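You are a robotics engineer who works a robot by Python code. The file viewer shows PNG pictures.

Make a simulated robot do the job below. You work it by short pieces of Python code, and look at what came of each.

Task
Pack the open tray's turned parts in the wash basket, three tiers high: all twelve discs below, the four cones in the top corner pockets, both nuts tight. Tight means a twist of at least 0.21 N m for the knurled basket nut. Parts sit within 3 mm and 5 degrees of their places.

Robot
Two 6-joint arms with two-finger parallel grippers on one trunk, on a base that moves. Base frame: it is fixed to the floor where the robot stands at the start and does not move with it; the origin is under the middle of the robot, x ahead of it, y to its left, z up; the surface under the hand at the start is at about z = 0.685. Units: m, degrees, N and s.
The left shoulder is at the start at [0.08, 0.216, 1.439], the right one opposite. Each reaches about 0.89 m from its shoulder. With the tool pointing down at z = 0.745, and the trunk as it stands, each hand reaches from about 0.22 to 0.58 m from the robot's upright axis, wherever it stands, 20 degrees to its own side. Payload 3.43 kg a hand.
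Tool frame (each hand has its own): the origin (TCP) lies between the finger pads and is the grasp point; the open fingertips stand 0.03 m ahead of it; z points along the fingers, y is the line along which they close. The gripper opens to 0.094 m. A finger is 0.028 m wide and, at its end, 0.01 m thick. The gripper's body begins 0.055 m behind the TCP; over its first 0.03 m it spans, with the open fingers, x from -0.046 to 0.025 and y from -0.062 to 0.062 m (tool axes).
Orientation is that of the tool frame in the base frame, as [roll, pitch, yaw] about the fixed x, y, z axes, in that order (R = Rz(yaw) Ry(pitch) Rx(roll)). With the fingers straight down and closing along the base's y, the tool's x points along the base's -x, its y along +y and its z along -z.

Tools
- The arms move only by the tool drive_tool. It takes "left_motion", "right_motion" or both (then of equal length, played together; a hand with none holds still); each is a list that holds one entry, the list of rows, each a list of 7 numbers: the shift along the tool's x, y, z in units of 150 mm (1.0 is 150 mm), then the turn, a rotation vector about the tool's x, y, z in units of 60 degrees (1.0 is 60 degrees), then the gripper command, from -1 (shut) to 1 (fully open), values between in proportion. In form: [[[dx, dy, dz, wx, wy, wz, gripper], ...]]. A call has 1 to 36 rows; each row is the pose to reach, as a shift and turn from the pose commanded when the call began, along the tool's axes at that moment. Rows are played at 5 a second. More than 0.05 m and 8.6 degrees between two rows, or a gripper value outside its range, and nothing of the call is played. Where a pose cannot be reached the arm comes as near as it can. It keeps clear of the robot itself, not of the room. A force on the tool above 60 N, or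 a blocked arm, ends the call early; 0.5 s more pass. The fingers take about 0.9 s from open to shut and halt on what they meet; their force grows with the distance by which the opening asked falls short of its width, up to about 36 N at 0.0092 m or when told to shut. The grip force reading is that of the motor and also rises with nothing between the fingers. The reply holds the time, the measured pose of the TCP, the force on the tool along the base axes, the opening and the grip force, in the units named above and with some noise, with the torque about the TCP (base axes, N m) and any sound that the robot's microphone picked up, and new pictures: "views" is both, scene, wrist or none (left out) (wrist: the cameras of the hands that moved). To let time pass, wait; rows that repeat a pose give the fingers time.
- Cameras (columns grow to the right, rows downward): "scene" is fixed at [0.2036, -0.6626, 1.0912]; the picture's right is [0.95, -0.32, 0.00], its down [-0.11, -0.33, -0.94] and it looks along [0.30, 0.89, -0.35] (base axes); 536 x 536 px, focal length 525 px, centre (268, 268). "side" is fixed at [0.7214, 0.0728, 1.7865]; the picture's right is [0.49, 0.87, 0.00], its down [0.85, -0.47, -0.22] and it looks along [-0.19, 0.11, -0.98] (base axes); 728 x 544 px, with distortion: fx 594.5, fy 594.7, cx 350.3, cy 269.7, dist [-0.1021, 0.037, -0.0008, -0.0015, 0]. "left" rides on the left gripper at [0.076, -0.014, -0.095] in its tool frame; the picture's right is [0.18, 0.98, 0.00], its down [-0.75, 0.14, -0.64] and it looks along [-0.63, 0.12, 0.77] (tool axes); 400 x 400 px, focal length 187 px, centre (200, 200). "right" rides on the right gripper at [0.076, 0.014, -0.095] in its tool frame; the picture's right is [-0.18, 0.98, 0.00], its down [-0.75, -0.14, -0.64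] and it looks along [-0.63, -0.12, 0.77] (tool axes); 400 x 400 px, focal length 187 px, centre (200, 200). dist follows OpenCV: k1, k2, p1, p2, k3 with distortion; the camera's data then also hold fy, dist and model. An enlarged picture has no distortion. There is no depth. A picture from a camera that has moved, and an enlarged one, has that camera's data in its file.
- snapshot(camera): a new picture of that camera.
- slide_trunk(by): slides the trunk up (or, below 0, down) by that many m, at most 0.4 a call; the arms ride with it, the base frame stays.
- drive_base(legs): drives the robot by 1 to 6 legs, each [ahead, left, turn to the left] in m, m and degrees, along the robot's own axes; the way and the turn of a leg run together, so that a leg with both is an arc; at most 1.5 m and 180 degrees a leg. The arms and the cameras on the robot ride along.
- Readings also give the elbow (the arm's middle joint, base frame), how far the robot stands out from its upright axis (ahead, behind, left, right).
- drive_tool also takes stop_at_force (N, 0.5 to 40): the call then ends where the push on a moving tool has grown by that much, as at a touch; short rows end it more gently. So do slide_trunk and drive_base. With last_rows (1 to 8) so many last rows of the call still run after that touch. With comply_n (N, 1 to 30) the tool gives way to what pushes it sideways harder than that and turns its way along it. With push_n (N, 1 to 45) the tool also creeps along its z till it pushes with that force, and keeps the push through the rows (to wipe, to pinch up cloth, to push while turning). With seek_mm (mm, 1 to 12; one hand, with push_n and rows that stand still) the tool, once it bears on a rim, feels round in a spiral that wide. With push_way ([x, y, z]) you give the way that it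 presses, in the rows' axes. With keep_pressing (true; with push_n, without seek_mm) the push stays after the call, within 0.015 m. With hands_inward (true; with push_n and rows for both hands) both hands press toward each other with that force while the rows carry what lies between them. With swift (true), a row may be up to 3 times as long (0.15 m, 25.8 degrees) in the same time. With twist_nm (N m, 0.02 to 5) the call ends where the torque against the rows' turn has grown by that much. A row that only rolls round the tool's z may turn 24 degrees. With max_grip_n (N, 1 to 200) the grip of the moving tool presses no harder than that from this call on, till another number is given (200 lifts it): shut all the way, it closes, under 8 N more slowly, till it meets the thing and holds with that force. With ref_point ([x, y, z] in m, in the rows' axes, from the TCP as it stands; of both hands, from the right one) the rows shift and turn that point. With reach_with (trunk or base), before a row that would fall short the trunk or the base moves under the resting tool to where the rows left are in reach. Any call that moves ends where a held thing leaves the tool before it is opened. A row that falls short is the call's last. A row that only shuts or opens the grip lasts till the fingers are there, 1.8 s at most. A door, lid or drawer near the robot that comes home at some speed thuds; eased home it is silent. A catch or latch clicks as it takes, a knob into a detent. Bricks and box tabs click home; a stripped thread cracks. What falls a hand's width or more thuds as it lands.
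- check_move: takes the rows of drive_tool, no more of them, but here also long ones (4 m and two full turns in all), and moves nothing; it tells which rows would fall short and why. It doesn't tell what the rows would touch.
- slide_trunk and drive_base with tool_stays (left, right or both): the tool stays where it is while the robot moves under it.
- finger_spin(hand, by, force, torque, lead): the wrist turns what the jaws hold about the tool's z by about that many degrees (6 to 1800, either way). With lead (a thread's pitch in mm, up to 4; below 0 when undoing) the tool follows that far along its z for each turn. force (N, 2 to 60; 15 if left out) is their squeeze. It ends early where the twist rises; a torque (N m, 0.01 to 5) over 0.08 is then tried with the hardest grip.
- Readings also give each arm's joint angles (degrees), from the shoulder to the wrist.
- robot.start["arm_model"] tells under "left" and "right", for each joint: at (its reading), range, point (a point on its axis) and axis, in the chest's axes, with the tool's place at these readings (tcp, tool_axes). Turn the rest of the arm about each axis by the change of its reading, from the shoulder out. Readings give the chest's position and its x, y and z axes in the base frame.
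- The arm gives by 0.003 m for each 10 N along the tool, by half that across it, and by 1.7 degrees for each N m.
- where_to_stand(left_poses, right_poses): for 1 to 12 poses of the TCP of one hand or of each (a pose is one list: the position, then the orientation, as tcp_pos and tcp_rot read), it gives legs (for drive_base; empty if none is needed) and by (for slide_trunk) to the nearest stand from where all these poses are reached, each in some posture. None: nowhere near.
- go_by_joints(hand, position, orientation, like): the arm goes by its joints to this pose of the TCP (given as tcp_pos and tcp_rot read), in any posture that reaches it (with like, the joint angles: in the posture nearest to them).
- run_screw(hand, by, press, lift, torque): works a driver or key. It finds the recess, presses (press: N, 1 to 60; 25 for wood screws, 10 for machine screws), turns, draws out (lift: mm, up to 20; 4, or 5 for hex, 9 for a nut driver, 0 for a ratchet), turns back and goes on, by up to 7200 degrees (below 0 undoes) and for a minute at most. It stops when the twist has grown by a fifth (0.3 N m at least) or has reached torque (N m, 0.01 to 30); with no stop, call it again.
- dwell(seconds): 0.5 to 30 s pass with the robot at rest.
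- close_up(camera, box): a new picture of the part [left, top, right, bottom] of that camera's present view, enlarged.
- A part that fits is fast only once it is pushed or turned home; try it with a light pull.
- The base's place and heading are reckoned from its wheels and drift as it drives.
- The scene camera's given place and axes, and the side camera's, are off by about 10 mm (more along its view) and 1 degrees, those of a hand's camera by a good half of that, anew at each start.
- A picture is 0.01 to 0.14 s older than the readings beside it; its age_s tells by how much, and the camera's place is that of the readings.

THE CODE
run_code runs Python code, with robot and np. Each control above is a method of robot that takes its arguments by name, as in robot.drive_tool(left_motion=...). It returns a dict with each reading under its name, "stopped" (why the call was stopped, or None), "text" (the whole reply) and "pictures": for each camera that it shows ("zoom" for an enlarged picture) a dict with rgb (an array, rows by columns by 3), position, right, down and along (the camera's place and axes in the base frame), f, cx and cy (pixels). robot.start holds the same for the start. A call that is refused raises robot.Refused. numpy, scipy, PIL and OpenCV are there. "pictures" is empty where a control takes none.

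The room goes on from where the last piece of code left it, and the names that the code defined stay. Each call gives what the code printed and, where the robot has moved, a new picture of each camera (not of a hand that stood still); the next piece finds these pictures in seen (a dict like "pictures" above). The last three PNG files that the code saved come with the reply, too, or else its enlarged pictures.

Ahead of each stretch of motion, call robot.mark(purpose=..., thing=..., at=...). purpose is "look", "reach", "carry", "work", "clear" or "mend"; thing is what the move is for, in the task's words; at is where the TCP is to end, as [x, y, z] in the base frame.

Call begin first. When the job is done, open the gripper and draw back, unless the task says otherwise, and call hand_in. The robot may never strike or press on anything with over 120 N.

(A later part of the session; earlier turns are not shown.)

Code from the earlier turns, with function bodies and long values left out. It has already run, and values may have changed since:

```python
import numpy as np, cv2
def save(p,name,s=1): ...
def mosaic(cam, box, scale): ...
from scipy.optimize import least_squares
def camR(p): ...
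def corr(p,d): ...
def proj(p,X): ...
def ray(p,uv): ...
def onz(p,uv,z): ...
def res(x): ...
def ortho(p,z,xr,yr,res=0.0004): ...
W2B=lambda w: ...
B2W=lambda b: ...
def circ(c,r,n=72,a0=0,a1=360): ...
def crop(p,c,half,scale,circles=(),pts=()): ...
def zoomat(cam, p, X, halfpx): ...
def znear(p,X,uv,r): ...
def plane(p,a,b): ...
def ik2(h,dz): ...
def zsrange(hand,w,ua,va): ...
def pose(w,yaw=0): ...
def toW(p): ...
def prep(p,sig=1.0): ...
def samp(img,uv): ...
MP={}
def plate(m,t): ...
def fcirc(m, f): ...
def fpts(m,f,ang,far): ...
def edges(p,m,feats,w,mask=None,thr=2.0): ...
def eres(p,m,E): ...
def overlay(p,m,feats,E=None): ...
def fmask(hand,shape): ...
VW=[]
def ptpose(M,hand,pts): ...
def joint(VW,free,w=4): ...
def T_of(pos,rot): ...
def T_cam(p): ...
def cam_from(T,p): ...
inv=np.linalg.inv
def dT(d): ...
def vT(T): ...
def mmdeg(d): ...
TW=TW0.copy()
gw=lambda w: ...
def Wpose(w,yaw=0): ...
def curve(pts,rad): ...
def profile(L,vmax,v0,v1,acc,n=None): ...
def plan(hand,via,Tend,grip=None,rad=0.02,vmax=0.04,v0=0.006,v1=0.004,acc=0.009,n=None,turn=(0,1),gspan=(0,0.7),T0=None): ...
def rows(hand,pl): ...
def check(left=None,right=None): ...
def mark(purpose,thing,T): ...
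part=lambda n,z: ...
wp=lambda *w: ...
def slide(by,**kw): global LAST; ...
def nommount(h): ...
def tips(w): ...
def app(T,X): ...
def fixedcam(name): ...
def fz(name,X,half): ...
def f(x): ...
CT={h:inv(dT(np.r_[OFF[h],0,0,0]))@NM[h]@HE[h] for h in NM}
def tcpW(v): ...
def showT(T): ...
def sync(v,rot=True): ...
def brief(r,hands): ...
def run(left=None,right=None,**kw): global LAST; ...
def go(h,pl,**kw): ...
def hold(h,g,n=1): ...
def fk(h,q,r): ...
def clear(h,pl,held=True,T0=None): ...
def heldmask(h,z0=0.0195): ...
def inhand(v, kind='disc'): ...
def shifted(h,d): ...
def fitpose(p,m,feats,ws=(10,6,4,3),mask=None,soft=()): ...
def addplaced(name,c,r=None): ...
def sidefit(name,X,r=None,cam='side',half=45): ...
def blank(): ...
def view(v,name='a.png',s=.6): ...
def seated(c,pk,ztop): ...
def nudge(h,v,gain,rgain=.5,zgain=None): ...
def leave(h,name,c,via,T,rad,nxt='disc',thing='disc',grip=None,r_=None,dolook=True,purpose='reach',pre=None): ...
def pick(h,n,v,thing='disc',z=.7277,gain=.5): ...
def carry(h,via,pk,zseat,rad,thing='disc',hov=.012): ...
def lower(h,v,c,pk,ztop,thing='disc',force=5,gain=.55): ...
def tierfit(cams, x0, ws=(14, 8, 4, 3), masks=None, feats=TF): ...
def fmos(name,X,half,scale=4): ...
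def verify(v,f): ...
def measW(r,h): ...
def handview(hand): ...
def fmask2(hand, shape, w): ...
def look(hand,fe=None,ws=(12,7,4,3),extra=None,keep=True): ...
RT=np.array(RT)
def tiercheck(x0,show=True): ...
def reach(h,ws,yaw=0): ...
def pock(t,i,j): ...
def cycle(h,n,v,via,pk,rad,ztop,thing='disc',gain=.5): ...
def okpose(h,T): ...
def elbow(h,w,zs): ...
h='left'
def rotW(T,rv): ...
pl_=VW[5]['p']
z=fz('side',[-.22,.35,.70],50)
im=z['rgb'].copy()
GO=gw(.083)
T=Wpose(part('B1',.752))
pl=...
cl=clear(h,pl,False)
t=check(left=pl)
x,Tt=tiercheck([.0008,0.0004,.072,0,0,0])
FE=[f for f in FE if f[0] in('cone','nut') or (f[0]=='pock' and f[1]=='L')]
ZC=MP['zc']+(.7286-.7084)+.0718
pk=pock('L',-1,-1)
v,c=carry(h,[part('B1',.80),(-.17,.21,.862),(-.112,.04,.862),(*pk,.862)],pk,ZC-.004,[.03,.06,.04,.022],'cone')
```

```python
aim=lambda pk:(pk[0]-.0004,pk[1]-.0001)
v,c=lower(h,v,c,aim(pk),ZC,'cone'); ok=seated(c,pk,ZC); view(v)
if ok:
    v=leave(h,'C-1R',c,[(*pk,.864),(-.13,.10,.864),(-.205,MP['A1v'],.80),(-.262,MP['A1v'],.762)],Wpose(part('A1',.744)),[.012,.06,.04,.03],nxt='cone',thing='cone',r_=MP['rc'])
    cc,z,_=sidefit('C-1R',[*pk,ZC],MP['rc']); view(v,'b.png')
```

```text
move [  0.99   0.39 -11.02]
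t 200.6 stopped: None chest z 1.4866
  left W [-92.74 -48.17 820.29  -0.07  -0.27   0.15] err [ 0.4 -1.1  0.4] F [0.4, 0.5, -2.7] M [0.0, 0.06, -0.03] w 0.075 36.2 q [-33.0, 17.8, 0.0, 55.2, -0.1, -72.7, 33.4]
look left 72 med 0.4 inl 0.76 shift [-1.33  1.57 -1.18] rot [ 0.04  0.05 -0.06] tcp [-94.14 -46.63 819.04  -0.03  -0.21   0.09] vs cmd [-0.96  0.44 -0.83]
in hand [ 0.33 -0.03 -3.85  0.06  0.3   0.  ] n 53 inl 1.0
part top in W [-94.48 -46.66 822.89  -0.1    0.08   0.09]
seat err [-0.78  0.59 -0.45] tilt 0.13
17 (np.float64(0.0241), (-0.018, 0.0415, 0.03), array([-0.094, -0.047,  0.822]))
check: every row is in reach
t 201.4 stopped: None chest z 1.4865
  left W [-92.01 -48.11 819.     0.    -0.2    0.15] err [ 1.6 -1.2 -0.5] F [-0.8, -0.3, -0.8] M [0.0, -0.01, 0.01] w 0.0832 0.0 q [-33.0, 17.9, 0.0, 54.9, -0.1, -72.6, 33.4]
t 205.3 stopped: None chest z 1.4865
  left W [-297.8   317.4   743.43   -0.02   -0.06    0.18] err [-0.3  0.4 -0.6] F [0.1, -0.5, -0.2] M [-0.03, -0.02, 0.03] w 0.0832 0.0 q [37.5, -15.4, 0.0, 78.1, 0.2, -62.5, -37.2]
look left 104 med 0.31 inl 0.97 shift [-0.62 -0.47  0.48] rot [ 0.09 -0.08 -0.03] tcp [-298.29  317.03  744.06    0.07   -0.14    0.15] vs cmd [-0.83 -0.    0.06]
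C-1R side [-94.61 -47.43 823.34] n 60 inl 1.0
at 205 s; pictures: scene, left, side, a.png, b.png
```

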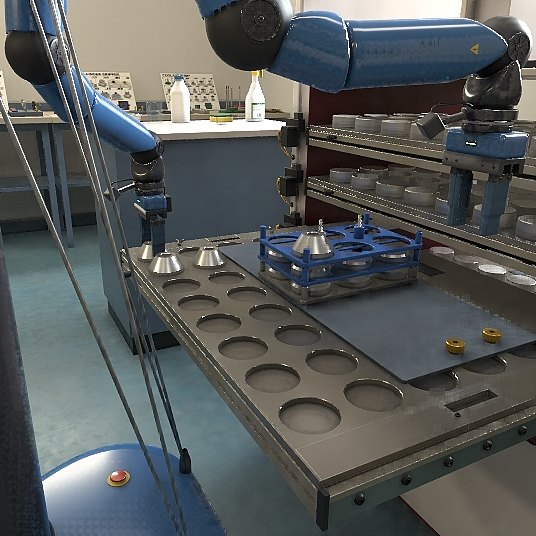

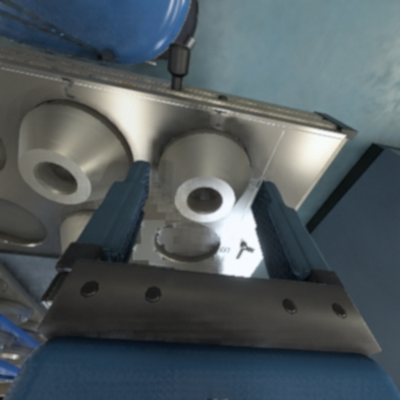

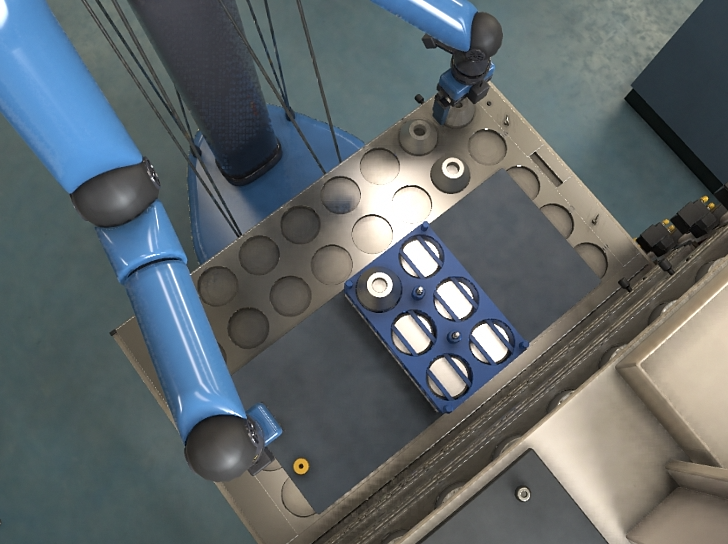

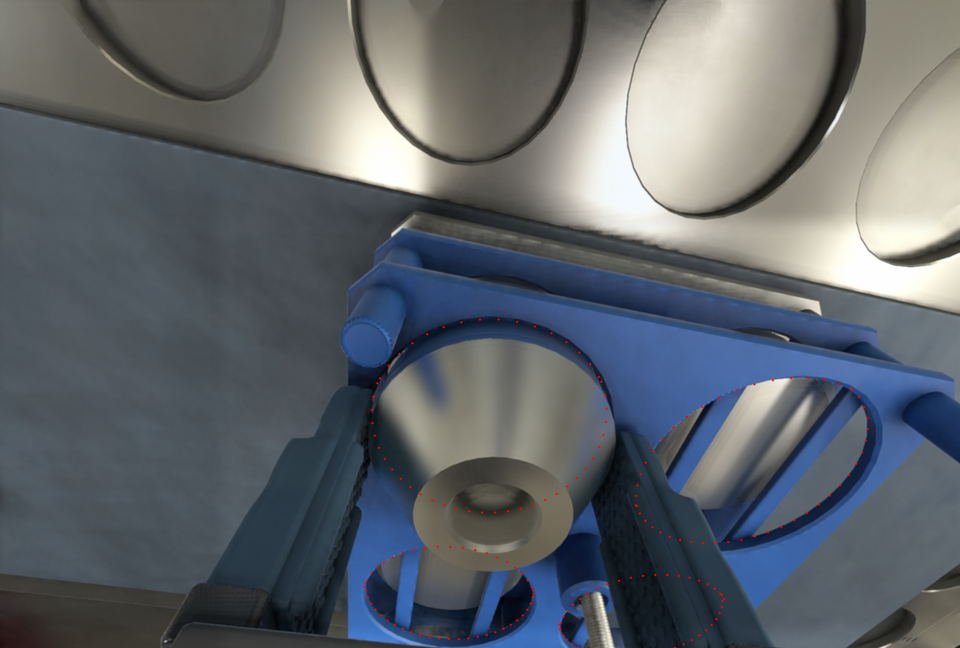

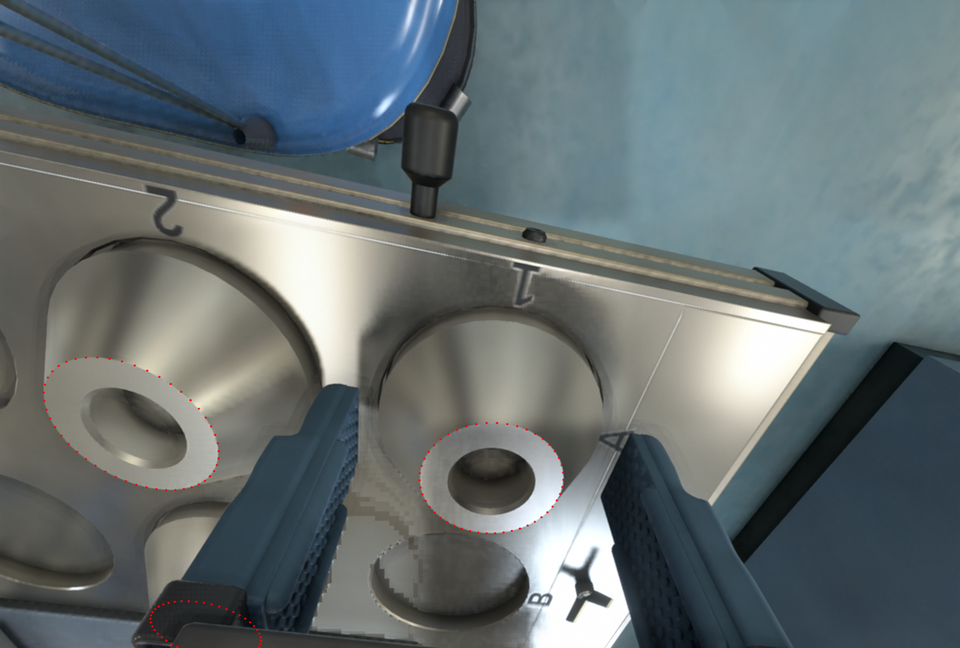

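```python
ZC=.8231
pk=pock('L',-1,1)
via=[part('A1',.750),(-.258,.315,.775),(-.205,.29,.825),(-.14,.17,.862),(*aim(pk),.862)]; rad=[.006,.025,.04,.05,.022]
pl=plan(h,[wp(x) for x in via],Wpose([*pk,.831]),rad=rad,v0=.004,v1=.0015,acc=.006,T0=Wpose(part('A1',.7277)))
print([((inv(TW)@T_)[:3,3]*1000).round() for T_,g in pl[:8]])
t=check(left=pl); assert 'short' not in t
v,c,ok=cycle(h,'A1',v,via,aim(pk),rad,ZC,'cone')
view(v)
```

```text
[array([-297.,  317.,  735.]), array([-297.,  317.,  747.]), array([-284.,  316.,  759.]), array([-264.,  314.,  772.]), array([-241.,  307.,  791.]), array([-217.,  294.,  813.]), array([-194.,  268.,  831.]), array([-175.,  235.,  842.])]
check: every row is in reach
verify ('cone', 'A1') 60
t 207.3 stopped: None chest z 1.4865
  left W [-296.85  315.88  727.98   -0.04   -0.1     0.15] err [ 0.6 -1.2  0.3] F [-0.5, 0.5, 0.8] M [0.0, -0.01, 0.0] w 0.0747 35.8 q [37.2, -13.6, 0.0, 73.0, 0.1, -59.3, -36.9]
17 (np.float64(0.0248), 'part', array([-0.094,  0.048,  0.831]))
check: every row is in reach
t 211.2 stopped: None chest z 1.4865
  left W [-93.7   44.84 831.01   0.07  -0.1    0.04] err [ 0.6 -2.8 -0.1] F [-1.0, -0.1, -4.6] M [0.04, 0.05, -0.03] w 0.0747 35.8 q [-21.6, 8.8, 0.0, 70.1, -0.1, -78.7, 22.0]
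look left 93 med 0.39 inl 0.84 shift [1.13 1.08 0.11] rot [-0.08  0.06  0.06] tcp [-92.69  45.89 831.    -0.01  -0.03   0.1 ] vs cmd [ 1.64 -1.72 -0.1 ]
in hand [-0.37 -0.01 -3.87  0.05  0.37  0.  ] n 59 inl 0.85
part top in W [-92.33  45.88 834.87  -0.06   0.34   0.1 ]
move [ -2.01   1.73 -11.77]
t 212.7 stopped: stopped in row 4 (left hand): the force on the tool changed by as much as was asked; the commanded pose now lies on the row's line, as far along as the tool got chest z 1.4865
  left W [-95.75  46.1  820.2   -0.02  -0.11   0.18] err [-0.1 -2.5  1.1] F [0.1, -0.6, -2.5] M [0.06, -0.01, -0.02] w 0.0747 36.1 q [-21.6, 9.1, 0.0, 67.4, -0.1, -76.3, 22.0]
  > stopped in row 4 (left hand): the force on the tool changed by as much as was asked; the commanded pose now lies on the row's line, as far along as the tool got
look left 103 med 0.26 inl 0.87 shift [ 0.81  0.81 -1.5 ] rot [-0.01 -0.01  0.02] tcp [-94.94  46.91 818.71  -0.03  -0.12   0.2 ] vs cmd [ 0.81  0.81 -1.5 ]
in hand [-0.37 -0.02 -3.84  0.24  0.45  0.  ] n 57 inl 0.84
part top in W [-94.58  46.89 822.55  -0.28   0.32   0.2 ]
seat err [-0.24 -0.71 -0.55] tilt 0.43
ok True
at 213 s; pictures: scene, left, side, a.png
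```

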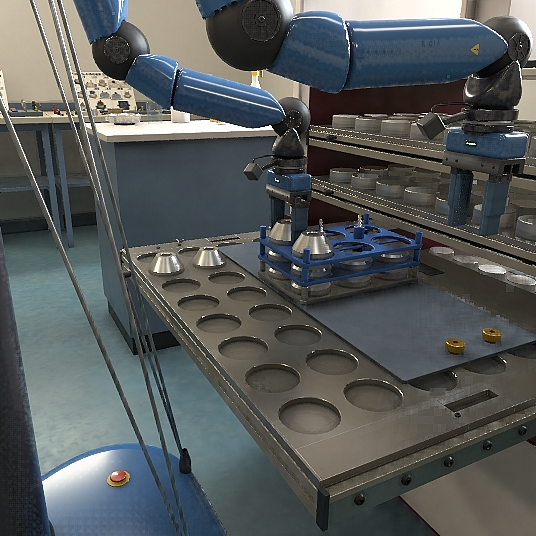

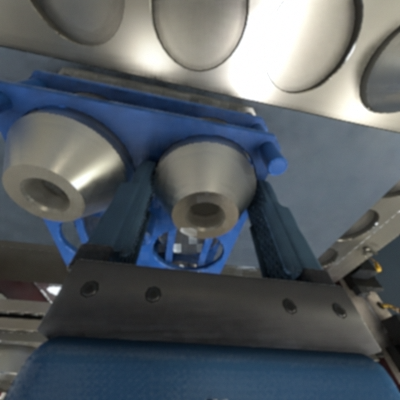

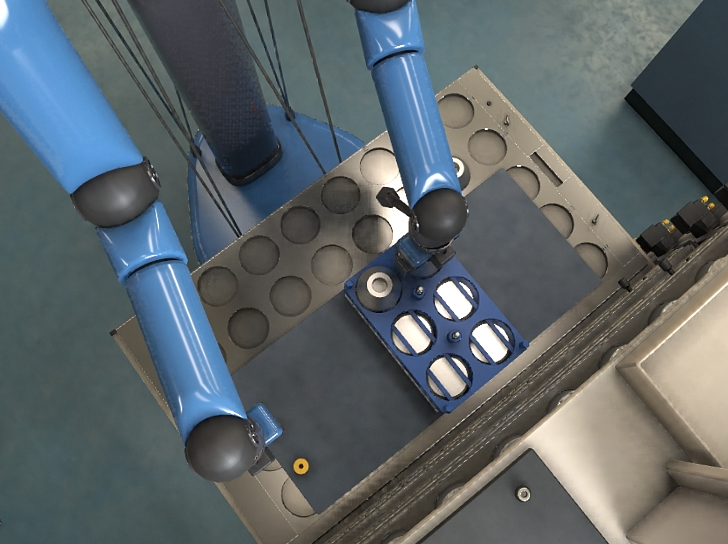

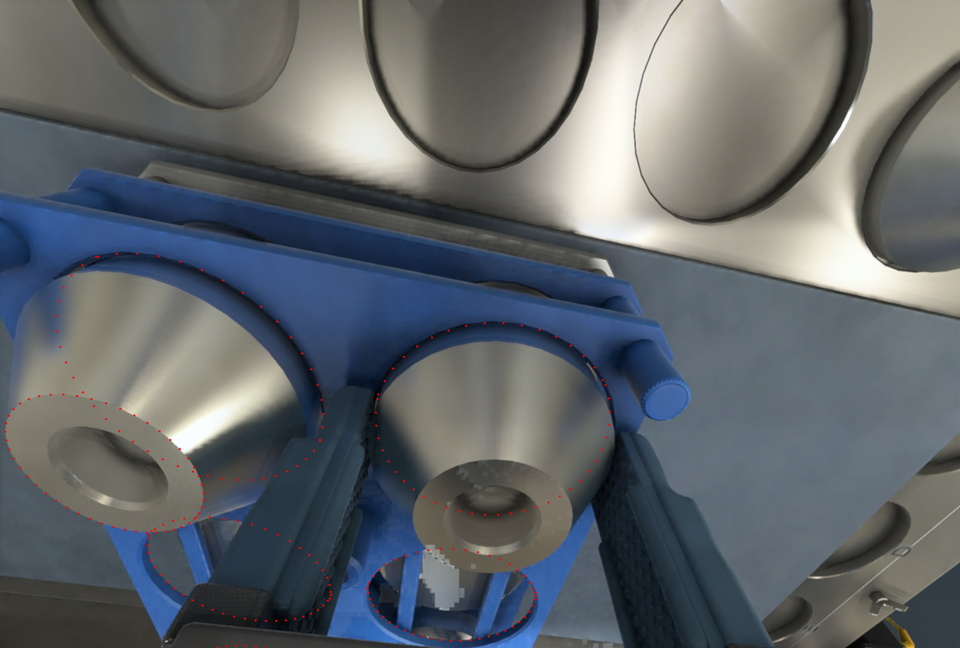

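```python
GO=gw(.084)
leave(h,'C-1L',c,[(*pk,.875)],Wpose(part('B2',.909)),[.02],nxt='cone',thing='cone',r_=MP['rc'],dolook=False)
mark('reach','cone',Wpose(part('B2',.752)))
r=slide(-.157)
cc,z,_=sidefit('C-1L',[*pk,ZC],MP['rc'])
v=look(h); view(v)
```

```text
10 (np.float64(0.0251), (-0.018, -0.061, 0.03), array([-0.095,  0.048,  0.848]))
check: every row is in reach
t 213.8 stopped: None chest z 1.4865
  left W [-94.11  46.33 820.2    0.    -0.2    0.15] err [ 1.2 -1.6  1.5] F [-0.7, 0.1, 0.0] M [-0.01, 0.02, -0.03] w 0.0837 0.0 q [-21.5, 9.0, 0.0, 67.5, -0.1, -76.3, 22.0]
t 216.1 stopped: None chest z 1.4865
  left W [-195.01  218.76  911.09   -0.06    0.19    0.08] err [ 2.7 -0.2  2.1] F [-0.5, 0.6, -0.6] M [-0.02, 0.02, -0.01] w 0.0837 0.0 q [5.8, -13.9, 0.0, 108.7, 0.1, -95.0, -5.5]
t 218.5 stopped: None chest z 1.3283
  left W [-193.83  217.72  753.     -0.1     0.1    -0.05] err [ 3.9 -1.2  1. ] F [-0.6, -0.5, 0.0] M [0.01, 0.01, 0.0] w 0.0837 0.0 q [5.6, -13.9, 0.0, 108.7, 0.0, -95.0, -5.3]
  right W [ -20.32 -340.44  770.65    0.2    -0.     -0.15] err [-0.8 -0.6  2.6] F [0.9, 0.6, -0.3] M [0.01, 0.02, 0.02] w 0.0458 0.0 q [12.7, 16.0, 0.0, 77.6, 0.2, -93.6, -13.0]
C-1L side [-95.34  46.81 823.1 ] n 60 inl 1.0
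look left 86 med 0.36 inl 0.98 shift [-0.05  0.37 -0.96] rot [0.02 0.   0.  ] tcp [-195.26  218.31  754.12    0.06    0.22    0.07] vs cmd [ 2.42 -0.6   2.12]
at 218 s; pictures: scene, right, left, side, a.png
```

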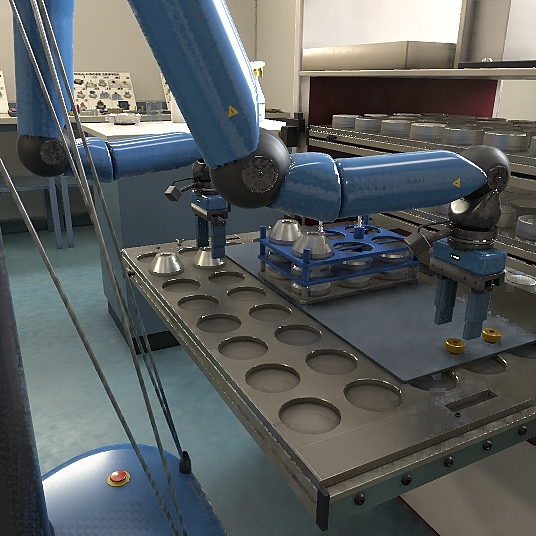

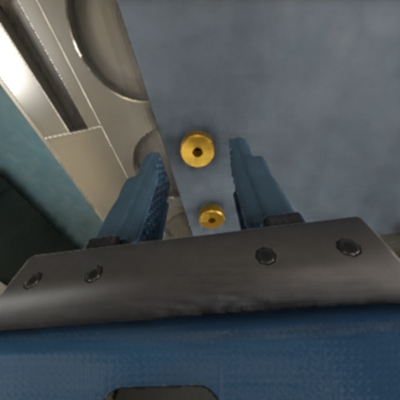

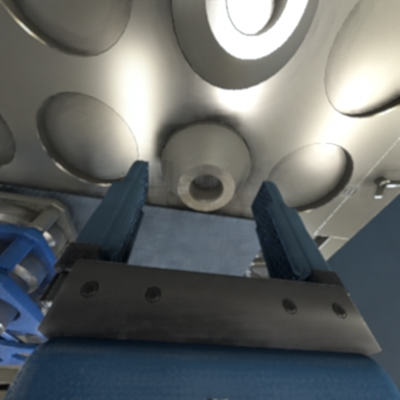

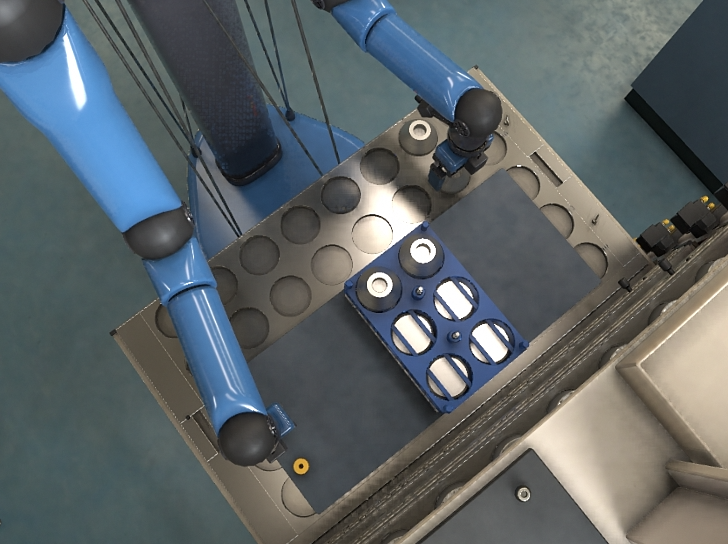

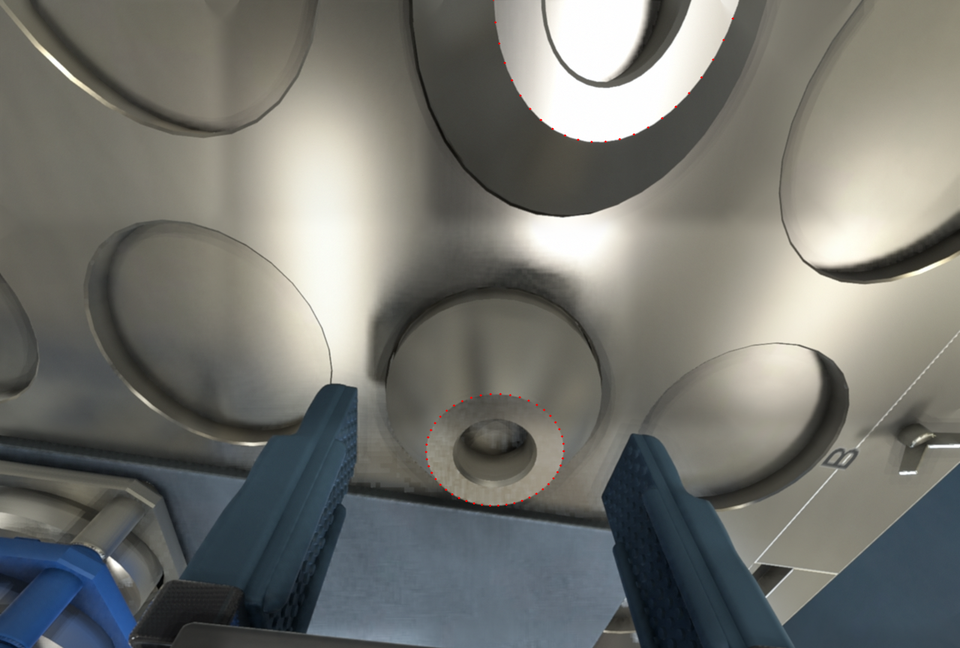

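```python
ZC=.8230
pk=pock('L',1,-1); print(pk)
via=[part('B2',.78),(-.01,.175,.868),(.07,.06,.886),(*aim(pk),.886)]; rad=[.025,.06,.04,.028]
pl=plan(h,[wp(x) for x in via],Wpose([*pk,.831]),rad=rad,v0=.004,v1=.0015,acc=.006,T0=Wpose(part('B2',.7277)))+[(Wpose([*pk,.817]),GO)]
t=check(left=pl); assert 'short' not in t
v,c,ok=cycle(h,'B2',v,via,aim(pk),rad,ZC,'cone',gain=.7)
view(v)
if ok:
    v=leave(h,'C1R',c,[(*pk,.878),(.06,.07,.878),(-.02,.175,.86),part('A2',.785)],Wpose(part('A2',.752)),[.012,.04,.06,.025],nxt='cone',thing='cone',r_=MP['rc'])
    cc,z,_=sidefit('C1R',[*pk,ZC],MP['rc'])
```

```text
(np.float64(0.09629771760609156), np.float64(-0.04679065538771703))
check: every row is in reach
verify ('cone', 'B2') 57
t 220.6 stopped: None chest z 1.3283
  left W [-197.18  219.43  729.58    0.02    0.29   -0.22] err [0.5 0.5 1.9] F [-0.9, -0.3, 0.4] M [-0.05, -0.01, 0.02] w 0.0748 35.6 q [5.8, -13.9, 0.0, 104.2, 0.0, -90.5, -5.9]
20 (np.float64(0.0079), 'part', array([0.078, 0.025, 0.886]))
check: every row is in reach
t 225.1 stopped: None chest z 1.33
  left W [ 96.88 -50.01 832.34  -0.17  -0.02  -0.35] err [ 1.  -3.1  1.3] F [-0.2, 0.7, -4.9] M [0.03, 0.0, -0.03] w 0.0748 35.8 q [-23.1, 49.4, 0.0, 31.7, 0.1, -81.0, 23.0]
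look left 72 med 1.26 inl 0.44 shift [-0.9  -0.34  1.9 ] rot [-0.04  0.05 -0.  ] tcp [ 95.9  -50.41 834.16  -0.2    0.03  -0.35] vs cmd [ 0.01 -3.52  3.16]
in hand [-0.18 -0.05 -2.14  0.07  0.    0.  ] n 57 inl 0.98
part top in W [ 96.09 -50.45 836.31  -0.27   0.03  -0.35]
move [ -0.19   3.56 -13.31]
t 226.1 stopped: None chest z 1.3301
  left W [ 95.62 -48.19 820.8   -0.07   0.03  -0.3 ] err [-0.1 -3.3  2.4] F [1.5, -0.5, 0.5] M [0.06, 0.05, 0.01] w 0.0748 35.4 q [-22.9, 51.0, 0.0, 26.6, 0.1, -77.4, 22.9]
look left 77 med 0.54 inl 0.74 shift [1.26 1.96 0.28] rot [-0.08  0.06  0.01] tcp [ 96.79 -46.34 820.97  -0.15   0.09  -0.29] vs cmd [ 1.08 -1.42  2.53]
in hand [-0.3  -0.04 -2.12  0.05  0.15  0.  ] n 59 inl 0.95
part top in W [ 97.1  -46.38 823.09  -0.2    0.24  -0.29]
seat err [1.2  0.51 0.09] tilt 0.31
ok True
20 (np.float64(0.0091), (-0.018, -0.061, 0.03), array([0.058, 0.064, 0.877]))
check: every row is in reach
t 227.3 stopped: None chest z 1.329
  left W [ 99.22 -47.12 822.6   -0.1    0.    -0.45] err [ 3.1 -1.6  3.1] F [-0.1, -0.4, 0.2] M [0.01, -0.01, -0.02] w 0.0837 0.0 q [-22.9, 51.1, 0.0, 26.4, 0.1, -77.4, 22.8]
t 231.6 stopped: None chest z 1.3289
  left W [-296.55  219.39  749.06   -0.21    0.04   -0.31] err [ 0.9  0.1 -2.9] F [0.5, -0.9, 0.4] M [0.03, 0.01, 0.0] w 0.0837 0.1 q [9.5, -30.0, 0.0, 118.8, 0.2, -88.8, -9.6]
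look left 58 med 0.09 inl 0.97 shift [-0.22  0.5  -0.  ] rot [ 0.01 -0.    0.  ] tcp [-296.77  219.9   749.06   -0.2     0.03   -0.31] vs cmd [ 0.66  0.63 -2.94]
C1R side [ 96.59 -46.51 823.  ] n 60 inl 1.0
at 232 s; pictures: scene, left, side, a.png
```

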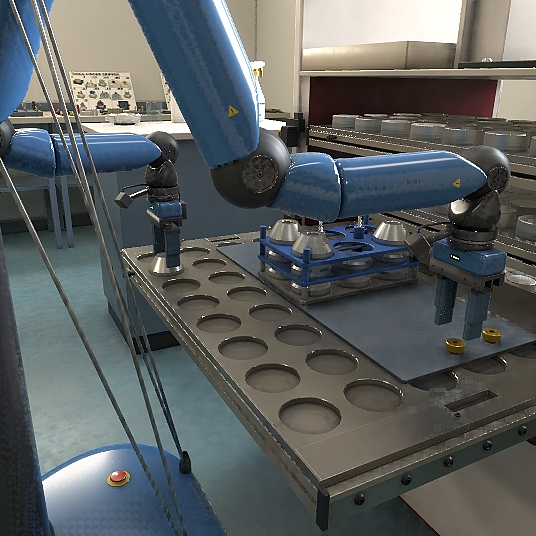

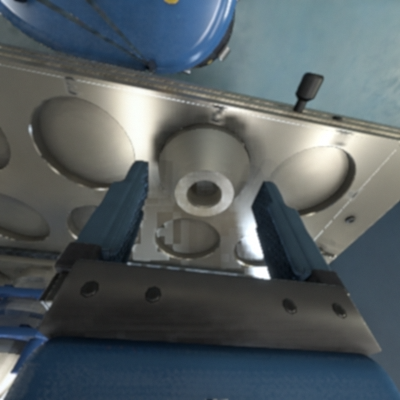

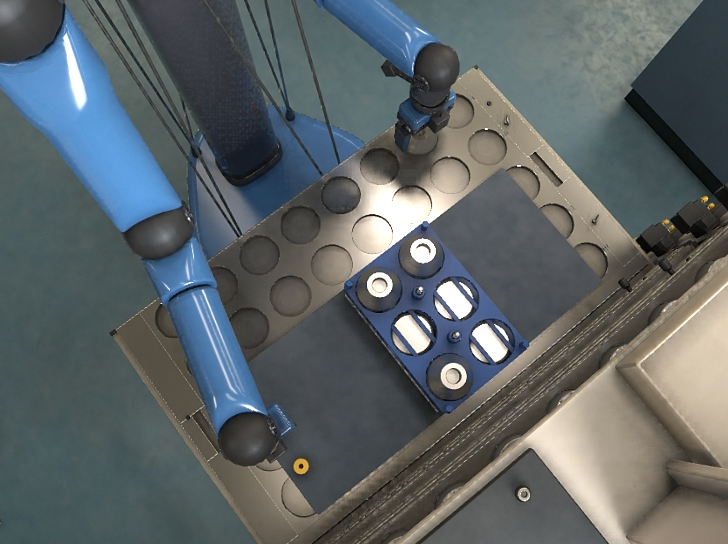

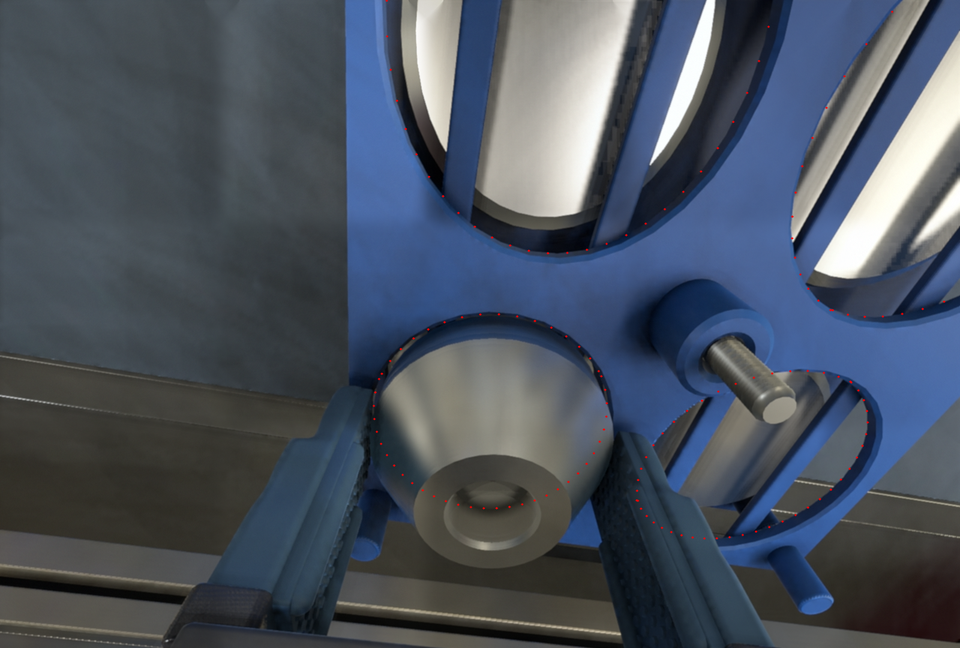

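```python
pk=pock('L',1,1); print(pk)
via=[part('A2',.775),(-.02,.18,.862),(.088,.125,.865),(*aim(pk),.865)]; rad=[.025,.06,.04,.022]
v,c,ok=cycle(h,'A2',v,via,aim(pk),rad,ZC,'cone',gain=.7)
view(v)
if ok:
    leave(h,'C1L',c,[(*pk,.868),(.08,.13,.868)],Wpose([-.12,.28,.85]),[.012,.04],nxt='cone',thing='cone',r_=MP['rc'],grip=1.0,dolook=False,purpose='clear')
    for n in ('C-1R','C-1L','C1R','C1L'): sidefit(n,[MP[n+'u'],MP[n+'v'],ZC],MP['rc'])
```

```text
(np.float64(0.09606624447380523), np.float64(0.04816934901020748))
verify ('cone', 'A2') 57
t 234.0 stopped: None chest z 1.3289
  left W [-297.95  219.84  728.91    0.25   -0.07    0.12] err [-0.5  0.6  1.2] F [0.6, 0.5, 0.0] M [0.05, -0.02, -0.04] w 0.075 36.1 q [9.1, -29.7, 0.0, 114.8, -0.1, -85.0, -8.7]
20 (np.float64(0.0252), (-0.018, -0.056999999999999995, 0.03), array([0.094, 0.062, 0.862]))
check: every row is in reach
t 238.6 stopped: None chest z 1.329
  left W [ 96.83  48.73 831.98   0.19  -0.05   0.11] err [1.2 0.7 1. ] F [0.7, -0.1, -4.2] M [0.01, -0.01, -0.02] w 0.075 35.9 q [-14.3, 39.1, 0.0, 51.2, -0.2, -90.3, 14.7]
look left 115 med 0.33 inl 0.7 shift [-0.99  0.73 -0.57] rot [-0.   -0.02  0.02] tcp [ 95.87  49.48 831.44   0.18  -0.08   0.12] vs cmd [0.21 1.41 0.44]
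in hand [-0.65  0.05 -3.18  0.28  0.29  0.  ] n 56 inl 0.95
part top in W [ 96.52  49.52 834.62  -0.1    0.21   0.12]
move [ -0.85  -1.45 -11.62]
t 239.7 stopped: None chest z 1.329
  left W [ 93.79  45.28 820.02   0.19   0.06   0.07] err [-1.1 -2.   0.7] F [-0.8, 0.7, -4.4] M [0.02, -0.01, -0.02] w 0.075 36.1 q [-14.5, 39.3, 0.0, 48.8, -0.2, -88.0, 14.9]
look left 91 med 0.32 inl 0.67 shift [-0.42  1.52 -0.2 ] rot [-0.02 -0.02  0.1 ] tcp [ 93.38  46.91 819.85   0.17   0.04   0.17] vs cmd [-1.53 -0.34  0.54]
in hand [-0.62  0.06 -3.2   0.22  0.22  0.  ] n 59 inl 0.97
part top in W [ 94.    46.96 823.05  -0.05   0.26   0.17]
seat err [-1.67 -1.11  0.05] tilt 0.27
ok False
at 240 s; pictures: scene, left, side, a.png
```

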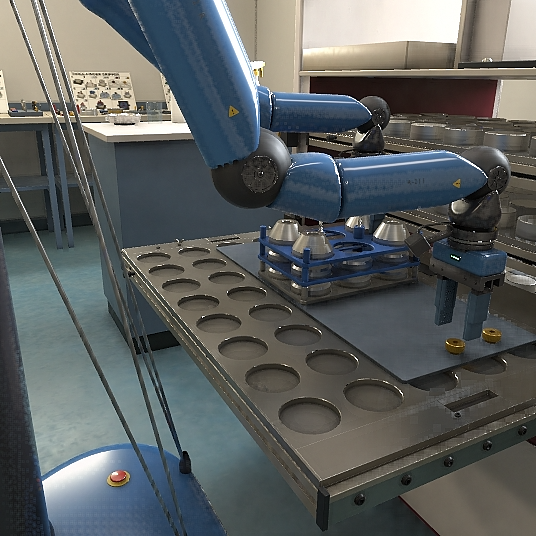

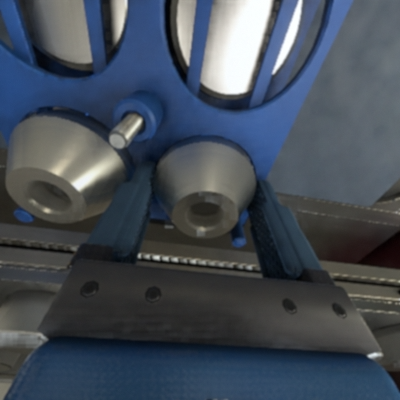

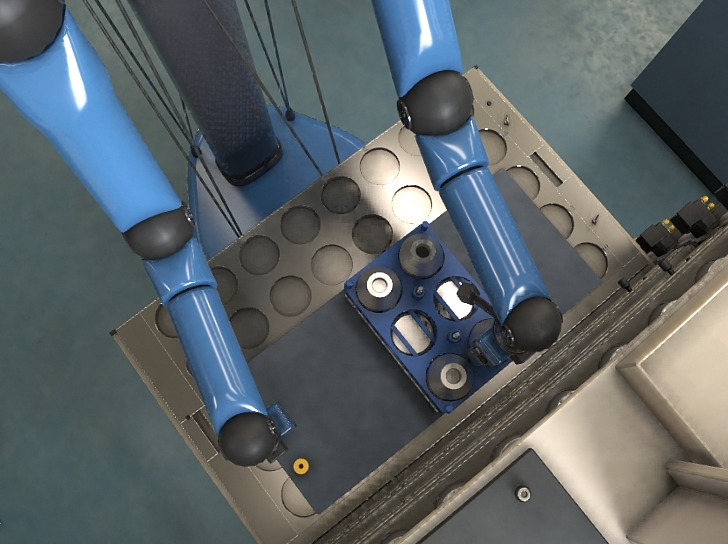

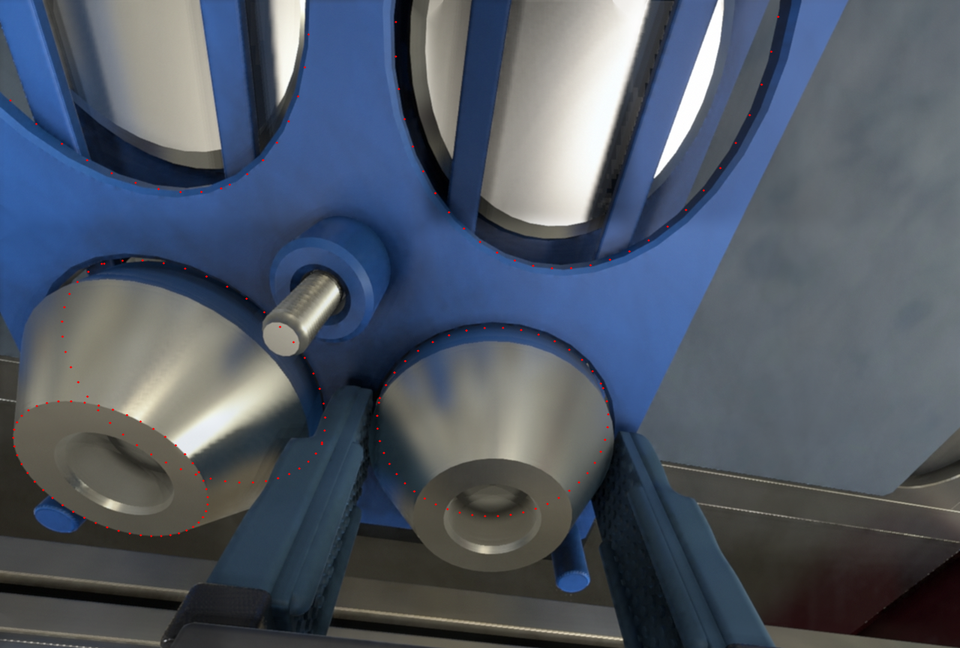

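```python
leave(h,'C1L',c,[(*pk,.868),(.08,.13,.868)],Wpose([-.12,.28,.85]),[.012,.04],nxt='cone',thing='cone',r_=MP['rc'],grip=1.0,dolook=False,purpose='clear',pre=np.array([.0008,.0007,-.0002]))
for n in ('C-1R','C-1L','C1R','C1L'): sidefit(n,[MP[n+'u'],MP[n+'v'],ZC],MP['rc'])
x,Tt=tiercheck([.0011,0.0004,.0718,0,0,0])
h='right'
M,p=handview(h)
im=p['rgb'].copy()
for n in ('N1','N2'):
    for zz,rr in ((MP['zn'],.0042),(MP['zn'],.0132),(.7077,.014)):
        for q in proj(p,circ(part(n,zz),rr,24))-.5: cv2.circle(im,tuple(np.round(q*16).astype(int).tolist()),16,(255,0,0),-1,cv2.LINE_AA,4)
save(im[450:950,550:1050],'a.png',2)
```

```text
13 (np.float64(0.0239), (-0.018, -0.061, 0.03), array([0.092, 0.069, 0.868]))
check: every row is in reach
t 240.2 stopped: None chest z 1.329
  left W [ 96.56  47.62 820.2    0.2   -0.1    0.05] err [ 1.5 -0.2  0.9] F [0.0, 0.3, -4.8] M [0.02, 0.01, -0.01] w 0.075 35.9 q [-14.4, 39.4, 0.0, 48.5, -0.2, -87.9, 14.8]
t 241.0 stopped: None chest z 1.3281
  left W [ 96.81  47.27 819.     0.1   -0.1    0.05] err [ 1.7 -0.5 -0.3] F [1.5, 0.0, 1.0] M [0.04, 0.0, -0.02] w 0.0843 0.0 q [-14.3, 39.4, 0.0, 48.5, -0.2, -87.8, 14.8]
t 244.1 stopped: None chest z 1.328
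  left W [-120.36  281.13  851.6     0.     -0.11    0.11] err [-0.4  1.1  1.6] F [-0.7, -0.7, 0.0] M [0.01, 0.0, 0.0] w 0.0938 0.1 q [14.8, 1.1, 0.0, 111.4, 0.0, -112.2, -14.4]
C-1R side [-94.73 -47.32 823.  ] n 60 inl 1.0
C-1L side [-95.35  46.83 823.  ] n 60 inl 1.0
C1R side [ 96.59 -46.53 823.  ] n 60 inl 1.0
C1L side [ 95.4   48.44 823.  ] n 60 inl 1.0
tier [ 1.05  0.41 71.79  0.01  0.02  0.25] n 506 inl 0.63 med 0.62
 hole bottom - rod tip [  0.35  -0.09 -61.02]
 hole bottom - rod tip [  0.35   0.4  -61.02]
at 244 s; pictures: scene, left, side, b.png, c.png, a.png
```

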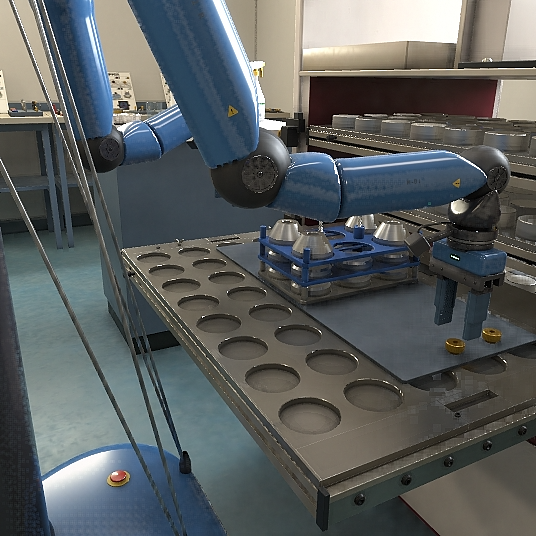

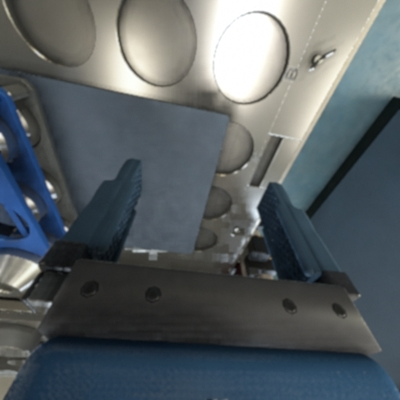

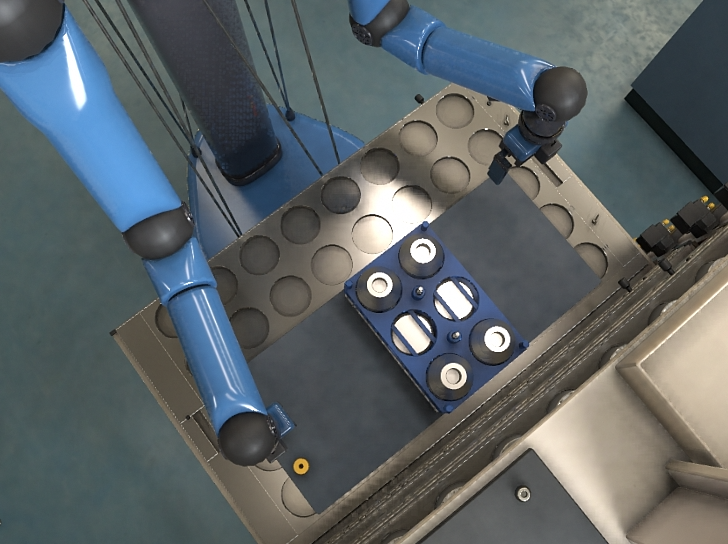

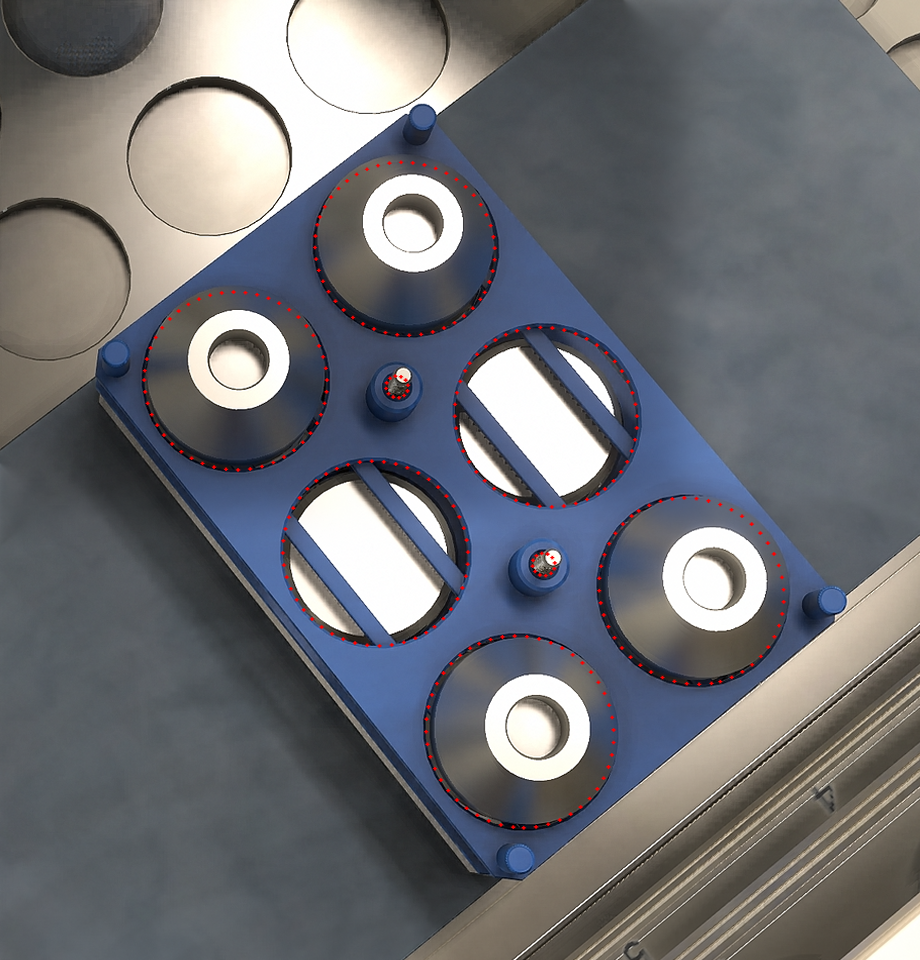

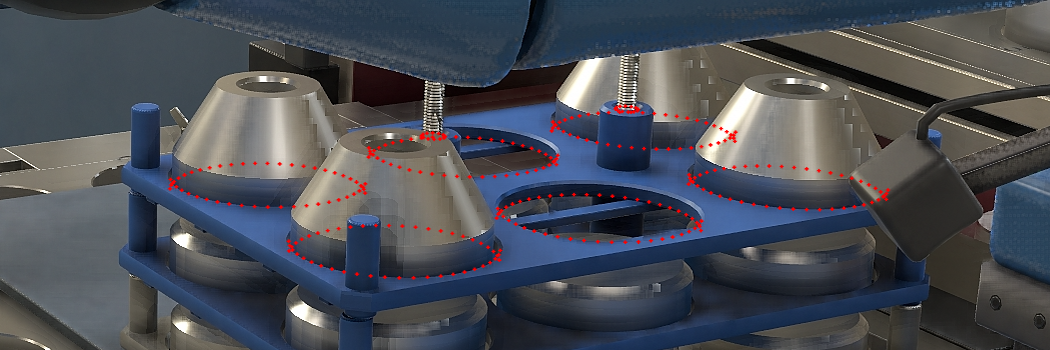

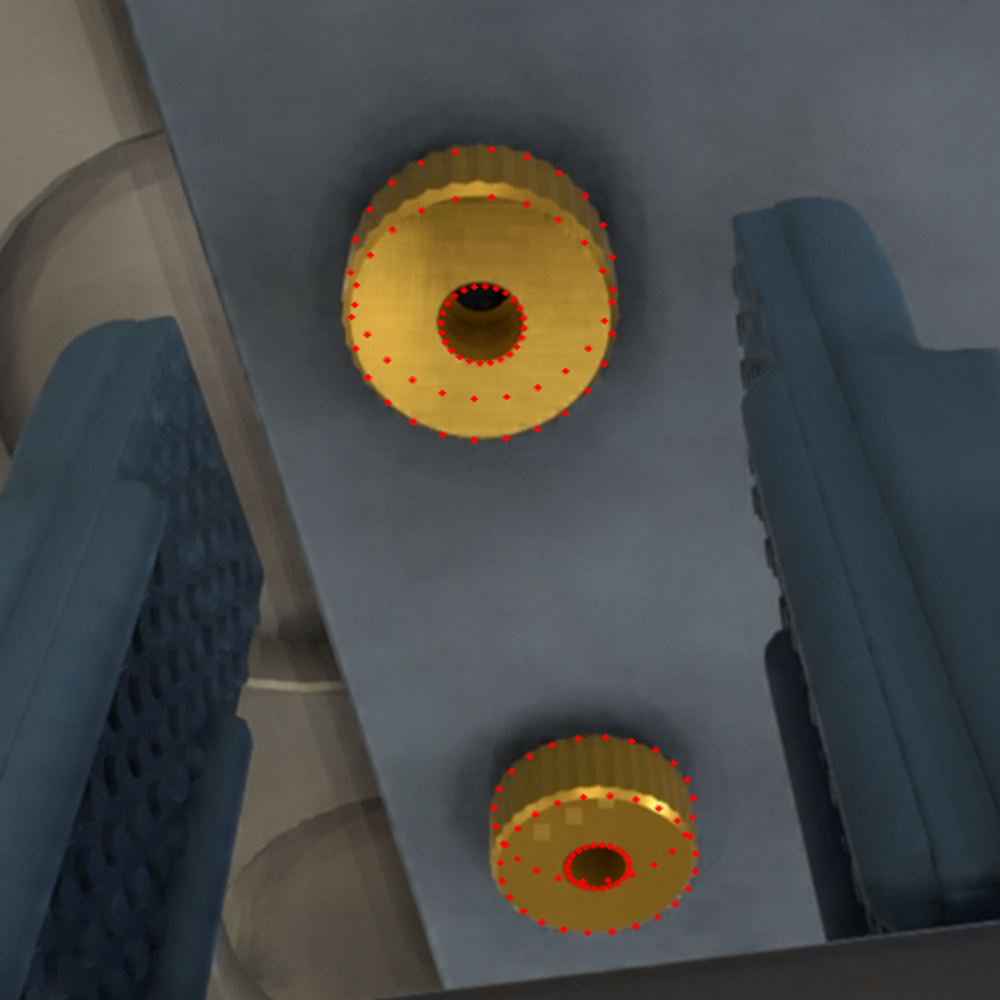

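```python
MP['Lu'],MP['Lv'],MP['La'],MP['Lz']=x[0],x[1],x[5],x[2]
for n in ('N1','N2'):
    for a in 'uv': MP[n+'o'+a]=MP[n+a]
    MP[n+'oz']=MP['zn']; MP[n+'or']=.0133
v=look(h,fe=[('nut','N1'),('nut','N2'),('c','N1o'),('c','N2o')],ws=(5,4,3))
nudge(h,v,.8,.5,.8)
T=Wpose(part('N1',.735)); mark('reach','knurled basket nut',T)
r=go(h,plan(h,[],T,vmax=.01,v0=.005,v1=.002,acc=.003)+[(T,-1)])
assert not r['stopped'] and .024<r['right_width']<.03
def nuthand(p0):
    # nut pose in the tool frame from its hole and rim
    p=cam_from(CT['right'],p0); m={'Hu':0,'Hv':0,'Hz':0,'Hr':.00415,'Ou':0,'Ov':0,'Oz':0,'Or':.0133}; x=np.array([0,0,.0167])
    for w in (10,6,4,3):
        E=edges(cam_from(inv(dT(np.r_[x,0,0,0]))@CT['right'],p),m,[('c','H'),('c','O')],w,None,thr=1.2)
        s=least_squares(lambda d:eres(cam_from(inv(dT(np.r_[d,0,0,0]))@CT['right'],p),m,E),x,loss='cauchy',f_scale=max(w/5,.6),x_scale=1e-3); x=s.x
    print('nut in hand',(x*1000).round(2),len(s.fun),(np.abs(s.fun)<1).mean().round(2))
    return x,overlay(cam_from(inv(dT(np.r_[x,0,0,0]))@CT['right'],p),m,[('c','H'),('c','O')])
T=Wpose([RT[0,0],RT[0,1],.873],90)
pl=plan(h,[wp(part('N1',.78)),wp(-.035,-.17,.884),wp(RT[0,0],RT[0,1],.884)],T,rad=[.03,.06,.008],turn=(.15,.8),v0=.005,v1=.0015,acc=.005,n=20); t=check(right=pl)
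assert 'short' not in t
mark('carry','knurled basket nut',Wpose([RT[0,0],RT[0,1],.865],90))
r=go(h,pl)
FE=[f for f in FE if f[0] not in ('nut','cone')]
nm=np.zeros((1080,1600),np.uint8); pp=cam_from(CT[h],v['p']); cv2.fillConvexPoly(nm,cv2.convexHull(np.vstack([proj(pp,circ([0,0,zz],.016)) for zz in (.015,.035)]).astype(np.int32)),1); nm=nm>0
v=look(h,extra=nm); xn,im=nuthand(v['p'])
print('nut bottom - rod tip',((app(tcpW(v),xn+[0,0,.0178])-RT[0])*1000).round(2))
view(v); save(im[500:900,600:1000],'b.png',2)
z=fz('scene',RT[0],25); save(crop(z,RT[0]+[0,0,.005],200,2,circles=[(app(tcpW(v),xn),.0133),(app(tcpW(v),xn+[0,0,.0178]),.009),(RT[0],.003)]),'c.png')
```

```text
look right 63 med 0.77 inl 0.59 shift [ 0.51  0.29 -0.42] rot [-0.    0.01  0.02] tcp [ -20.81 -339.75  769.35    0.43    0.01   -0.25] vs cmd [-1.3   0.06  1.35]
t 246.1 stopped: None chest z 1.328
  right W [ -19.01 -340.39  733.8     0.4    -0.01   -0.14] err [ 0.5 -0.6 -1.2] F [-0.2, 0.2, -0.4] M [-0.01, 0.01, -0.02] w 0.0271 36.4 q [12.6, 17.0, 0.0, 69.9, 0.2, -87.0, -12.9]
check: every row is in reach
t 250.5 stopped: None chest z 1.328
  right W [-47.21   1.04 872.43  -0.08   0.2   90.17] err [-0.4  0.7 -0.6] F [0.0, 0.1, -0.5] M [0.01, -0.02, 0.0] w 0.0271 36.0 q [-30.2, 21.6, 0.0, 88.0, -0.1, -109.7, -60.3]
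look right 284 med 0.32 inl 0.73 shift [-0.66  0.75  0.89] rot [-0.02 -0.07 -0.13] tcp [-47.63   1.73 873.31  -0.15   0.17  90.05] vs cmd [-0.82  1.43  0.31]
nut in hand [-0.48 -0.1  18.1 ] 29 0.59
nut bottom - rod tip [-0.73  1.78  4.08]
at 251 s; pictures: scene, right, side, a.png, b.png, c.png
```

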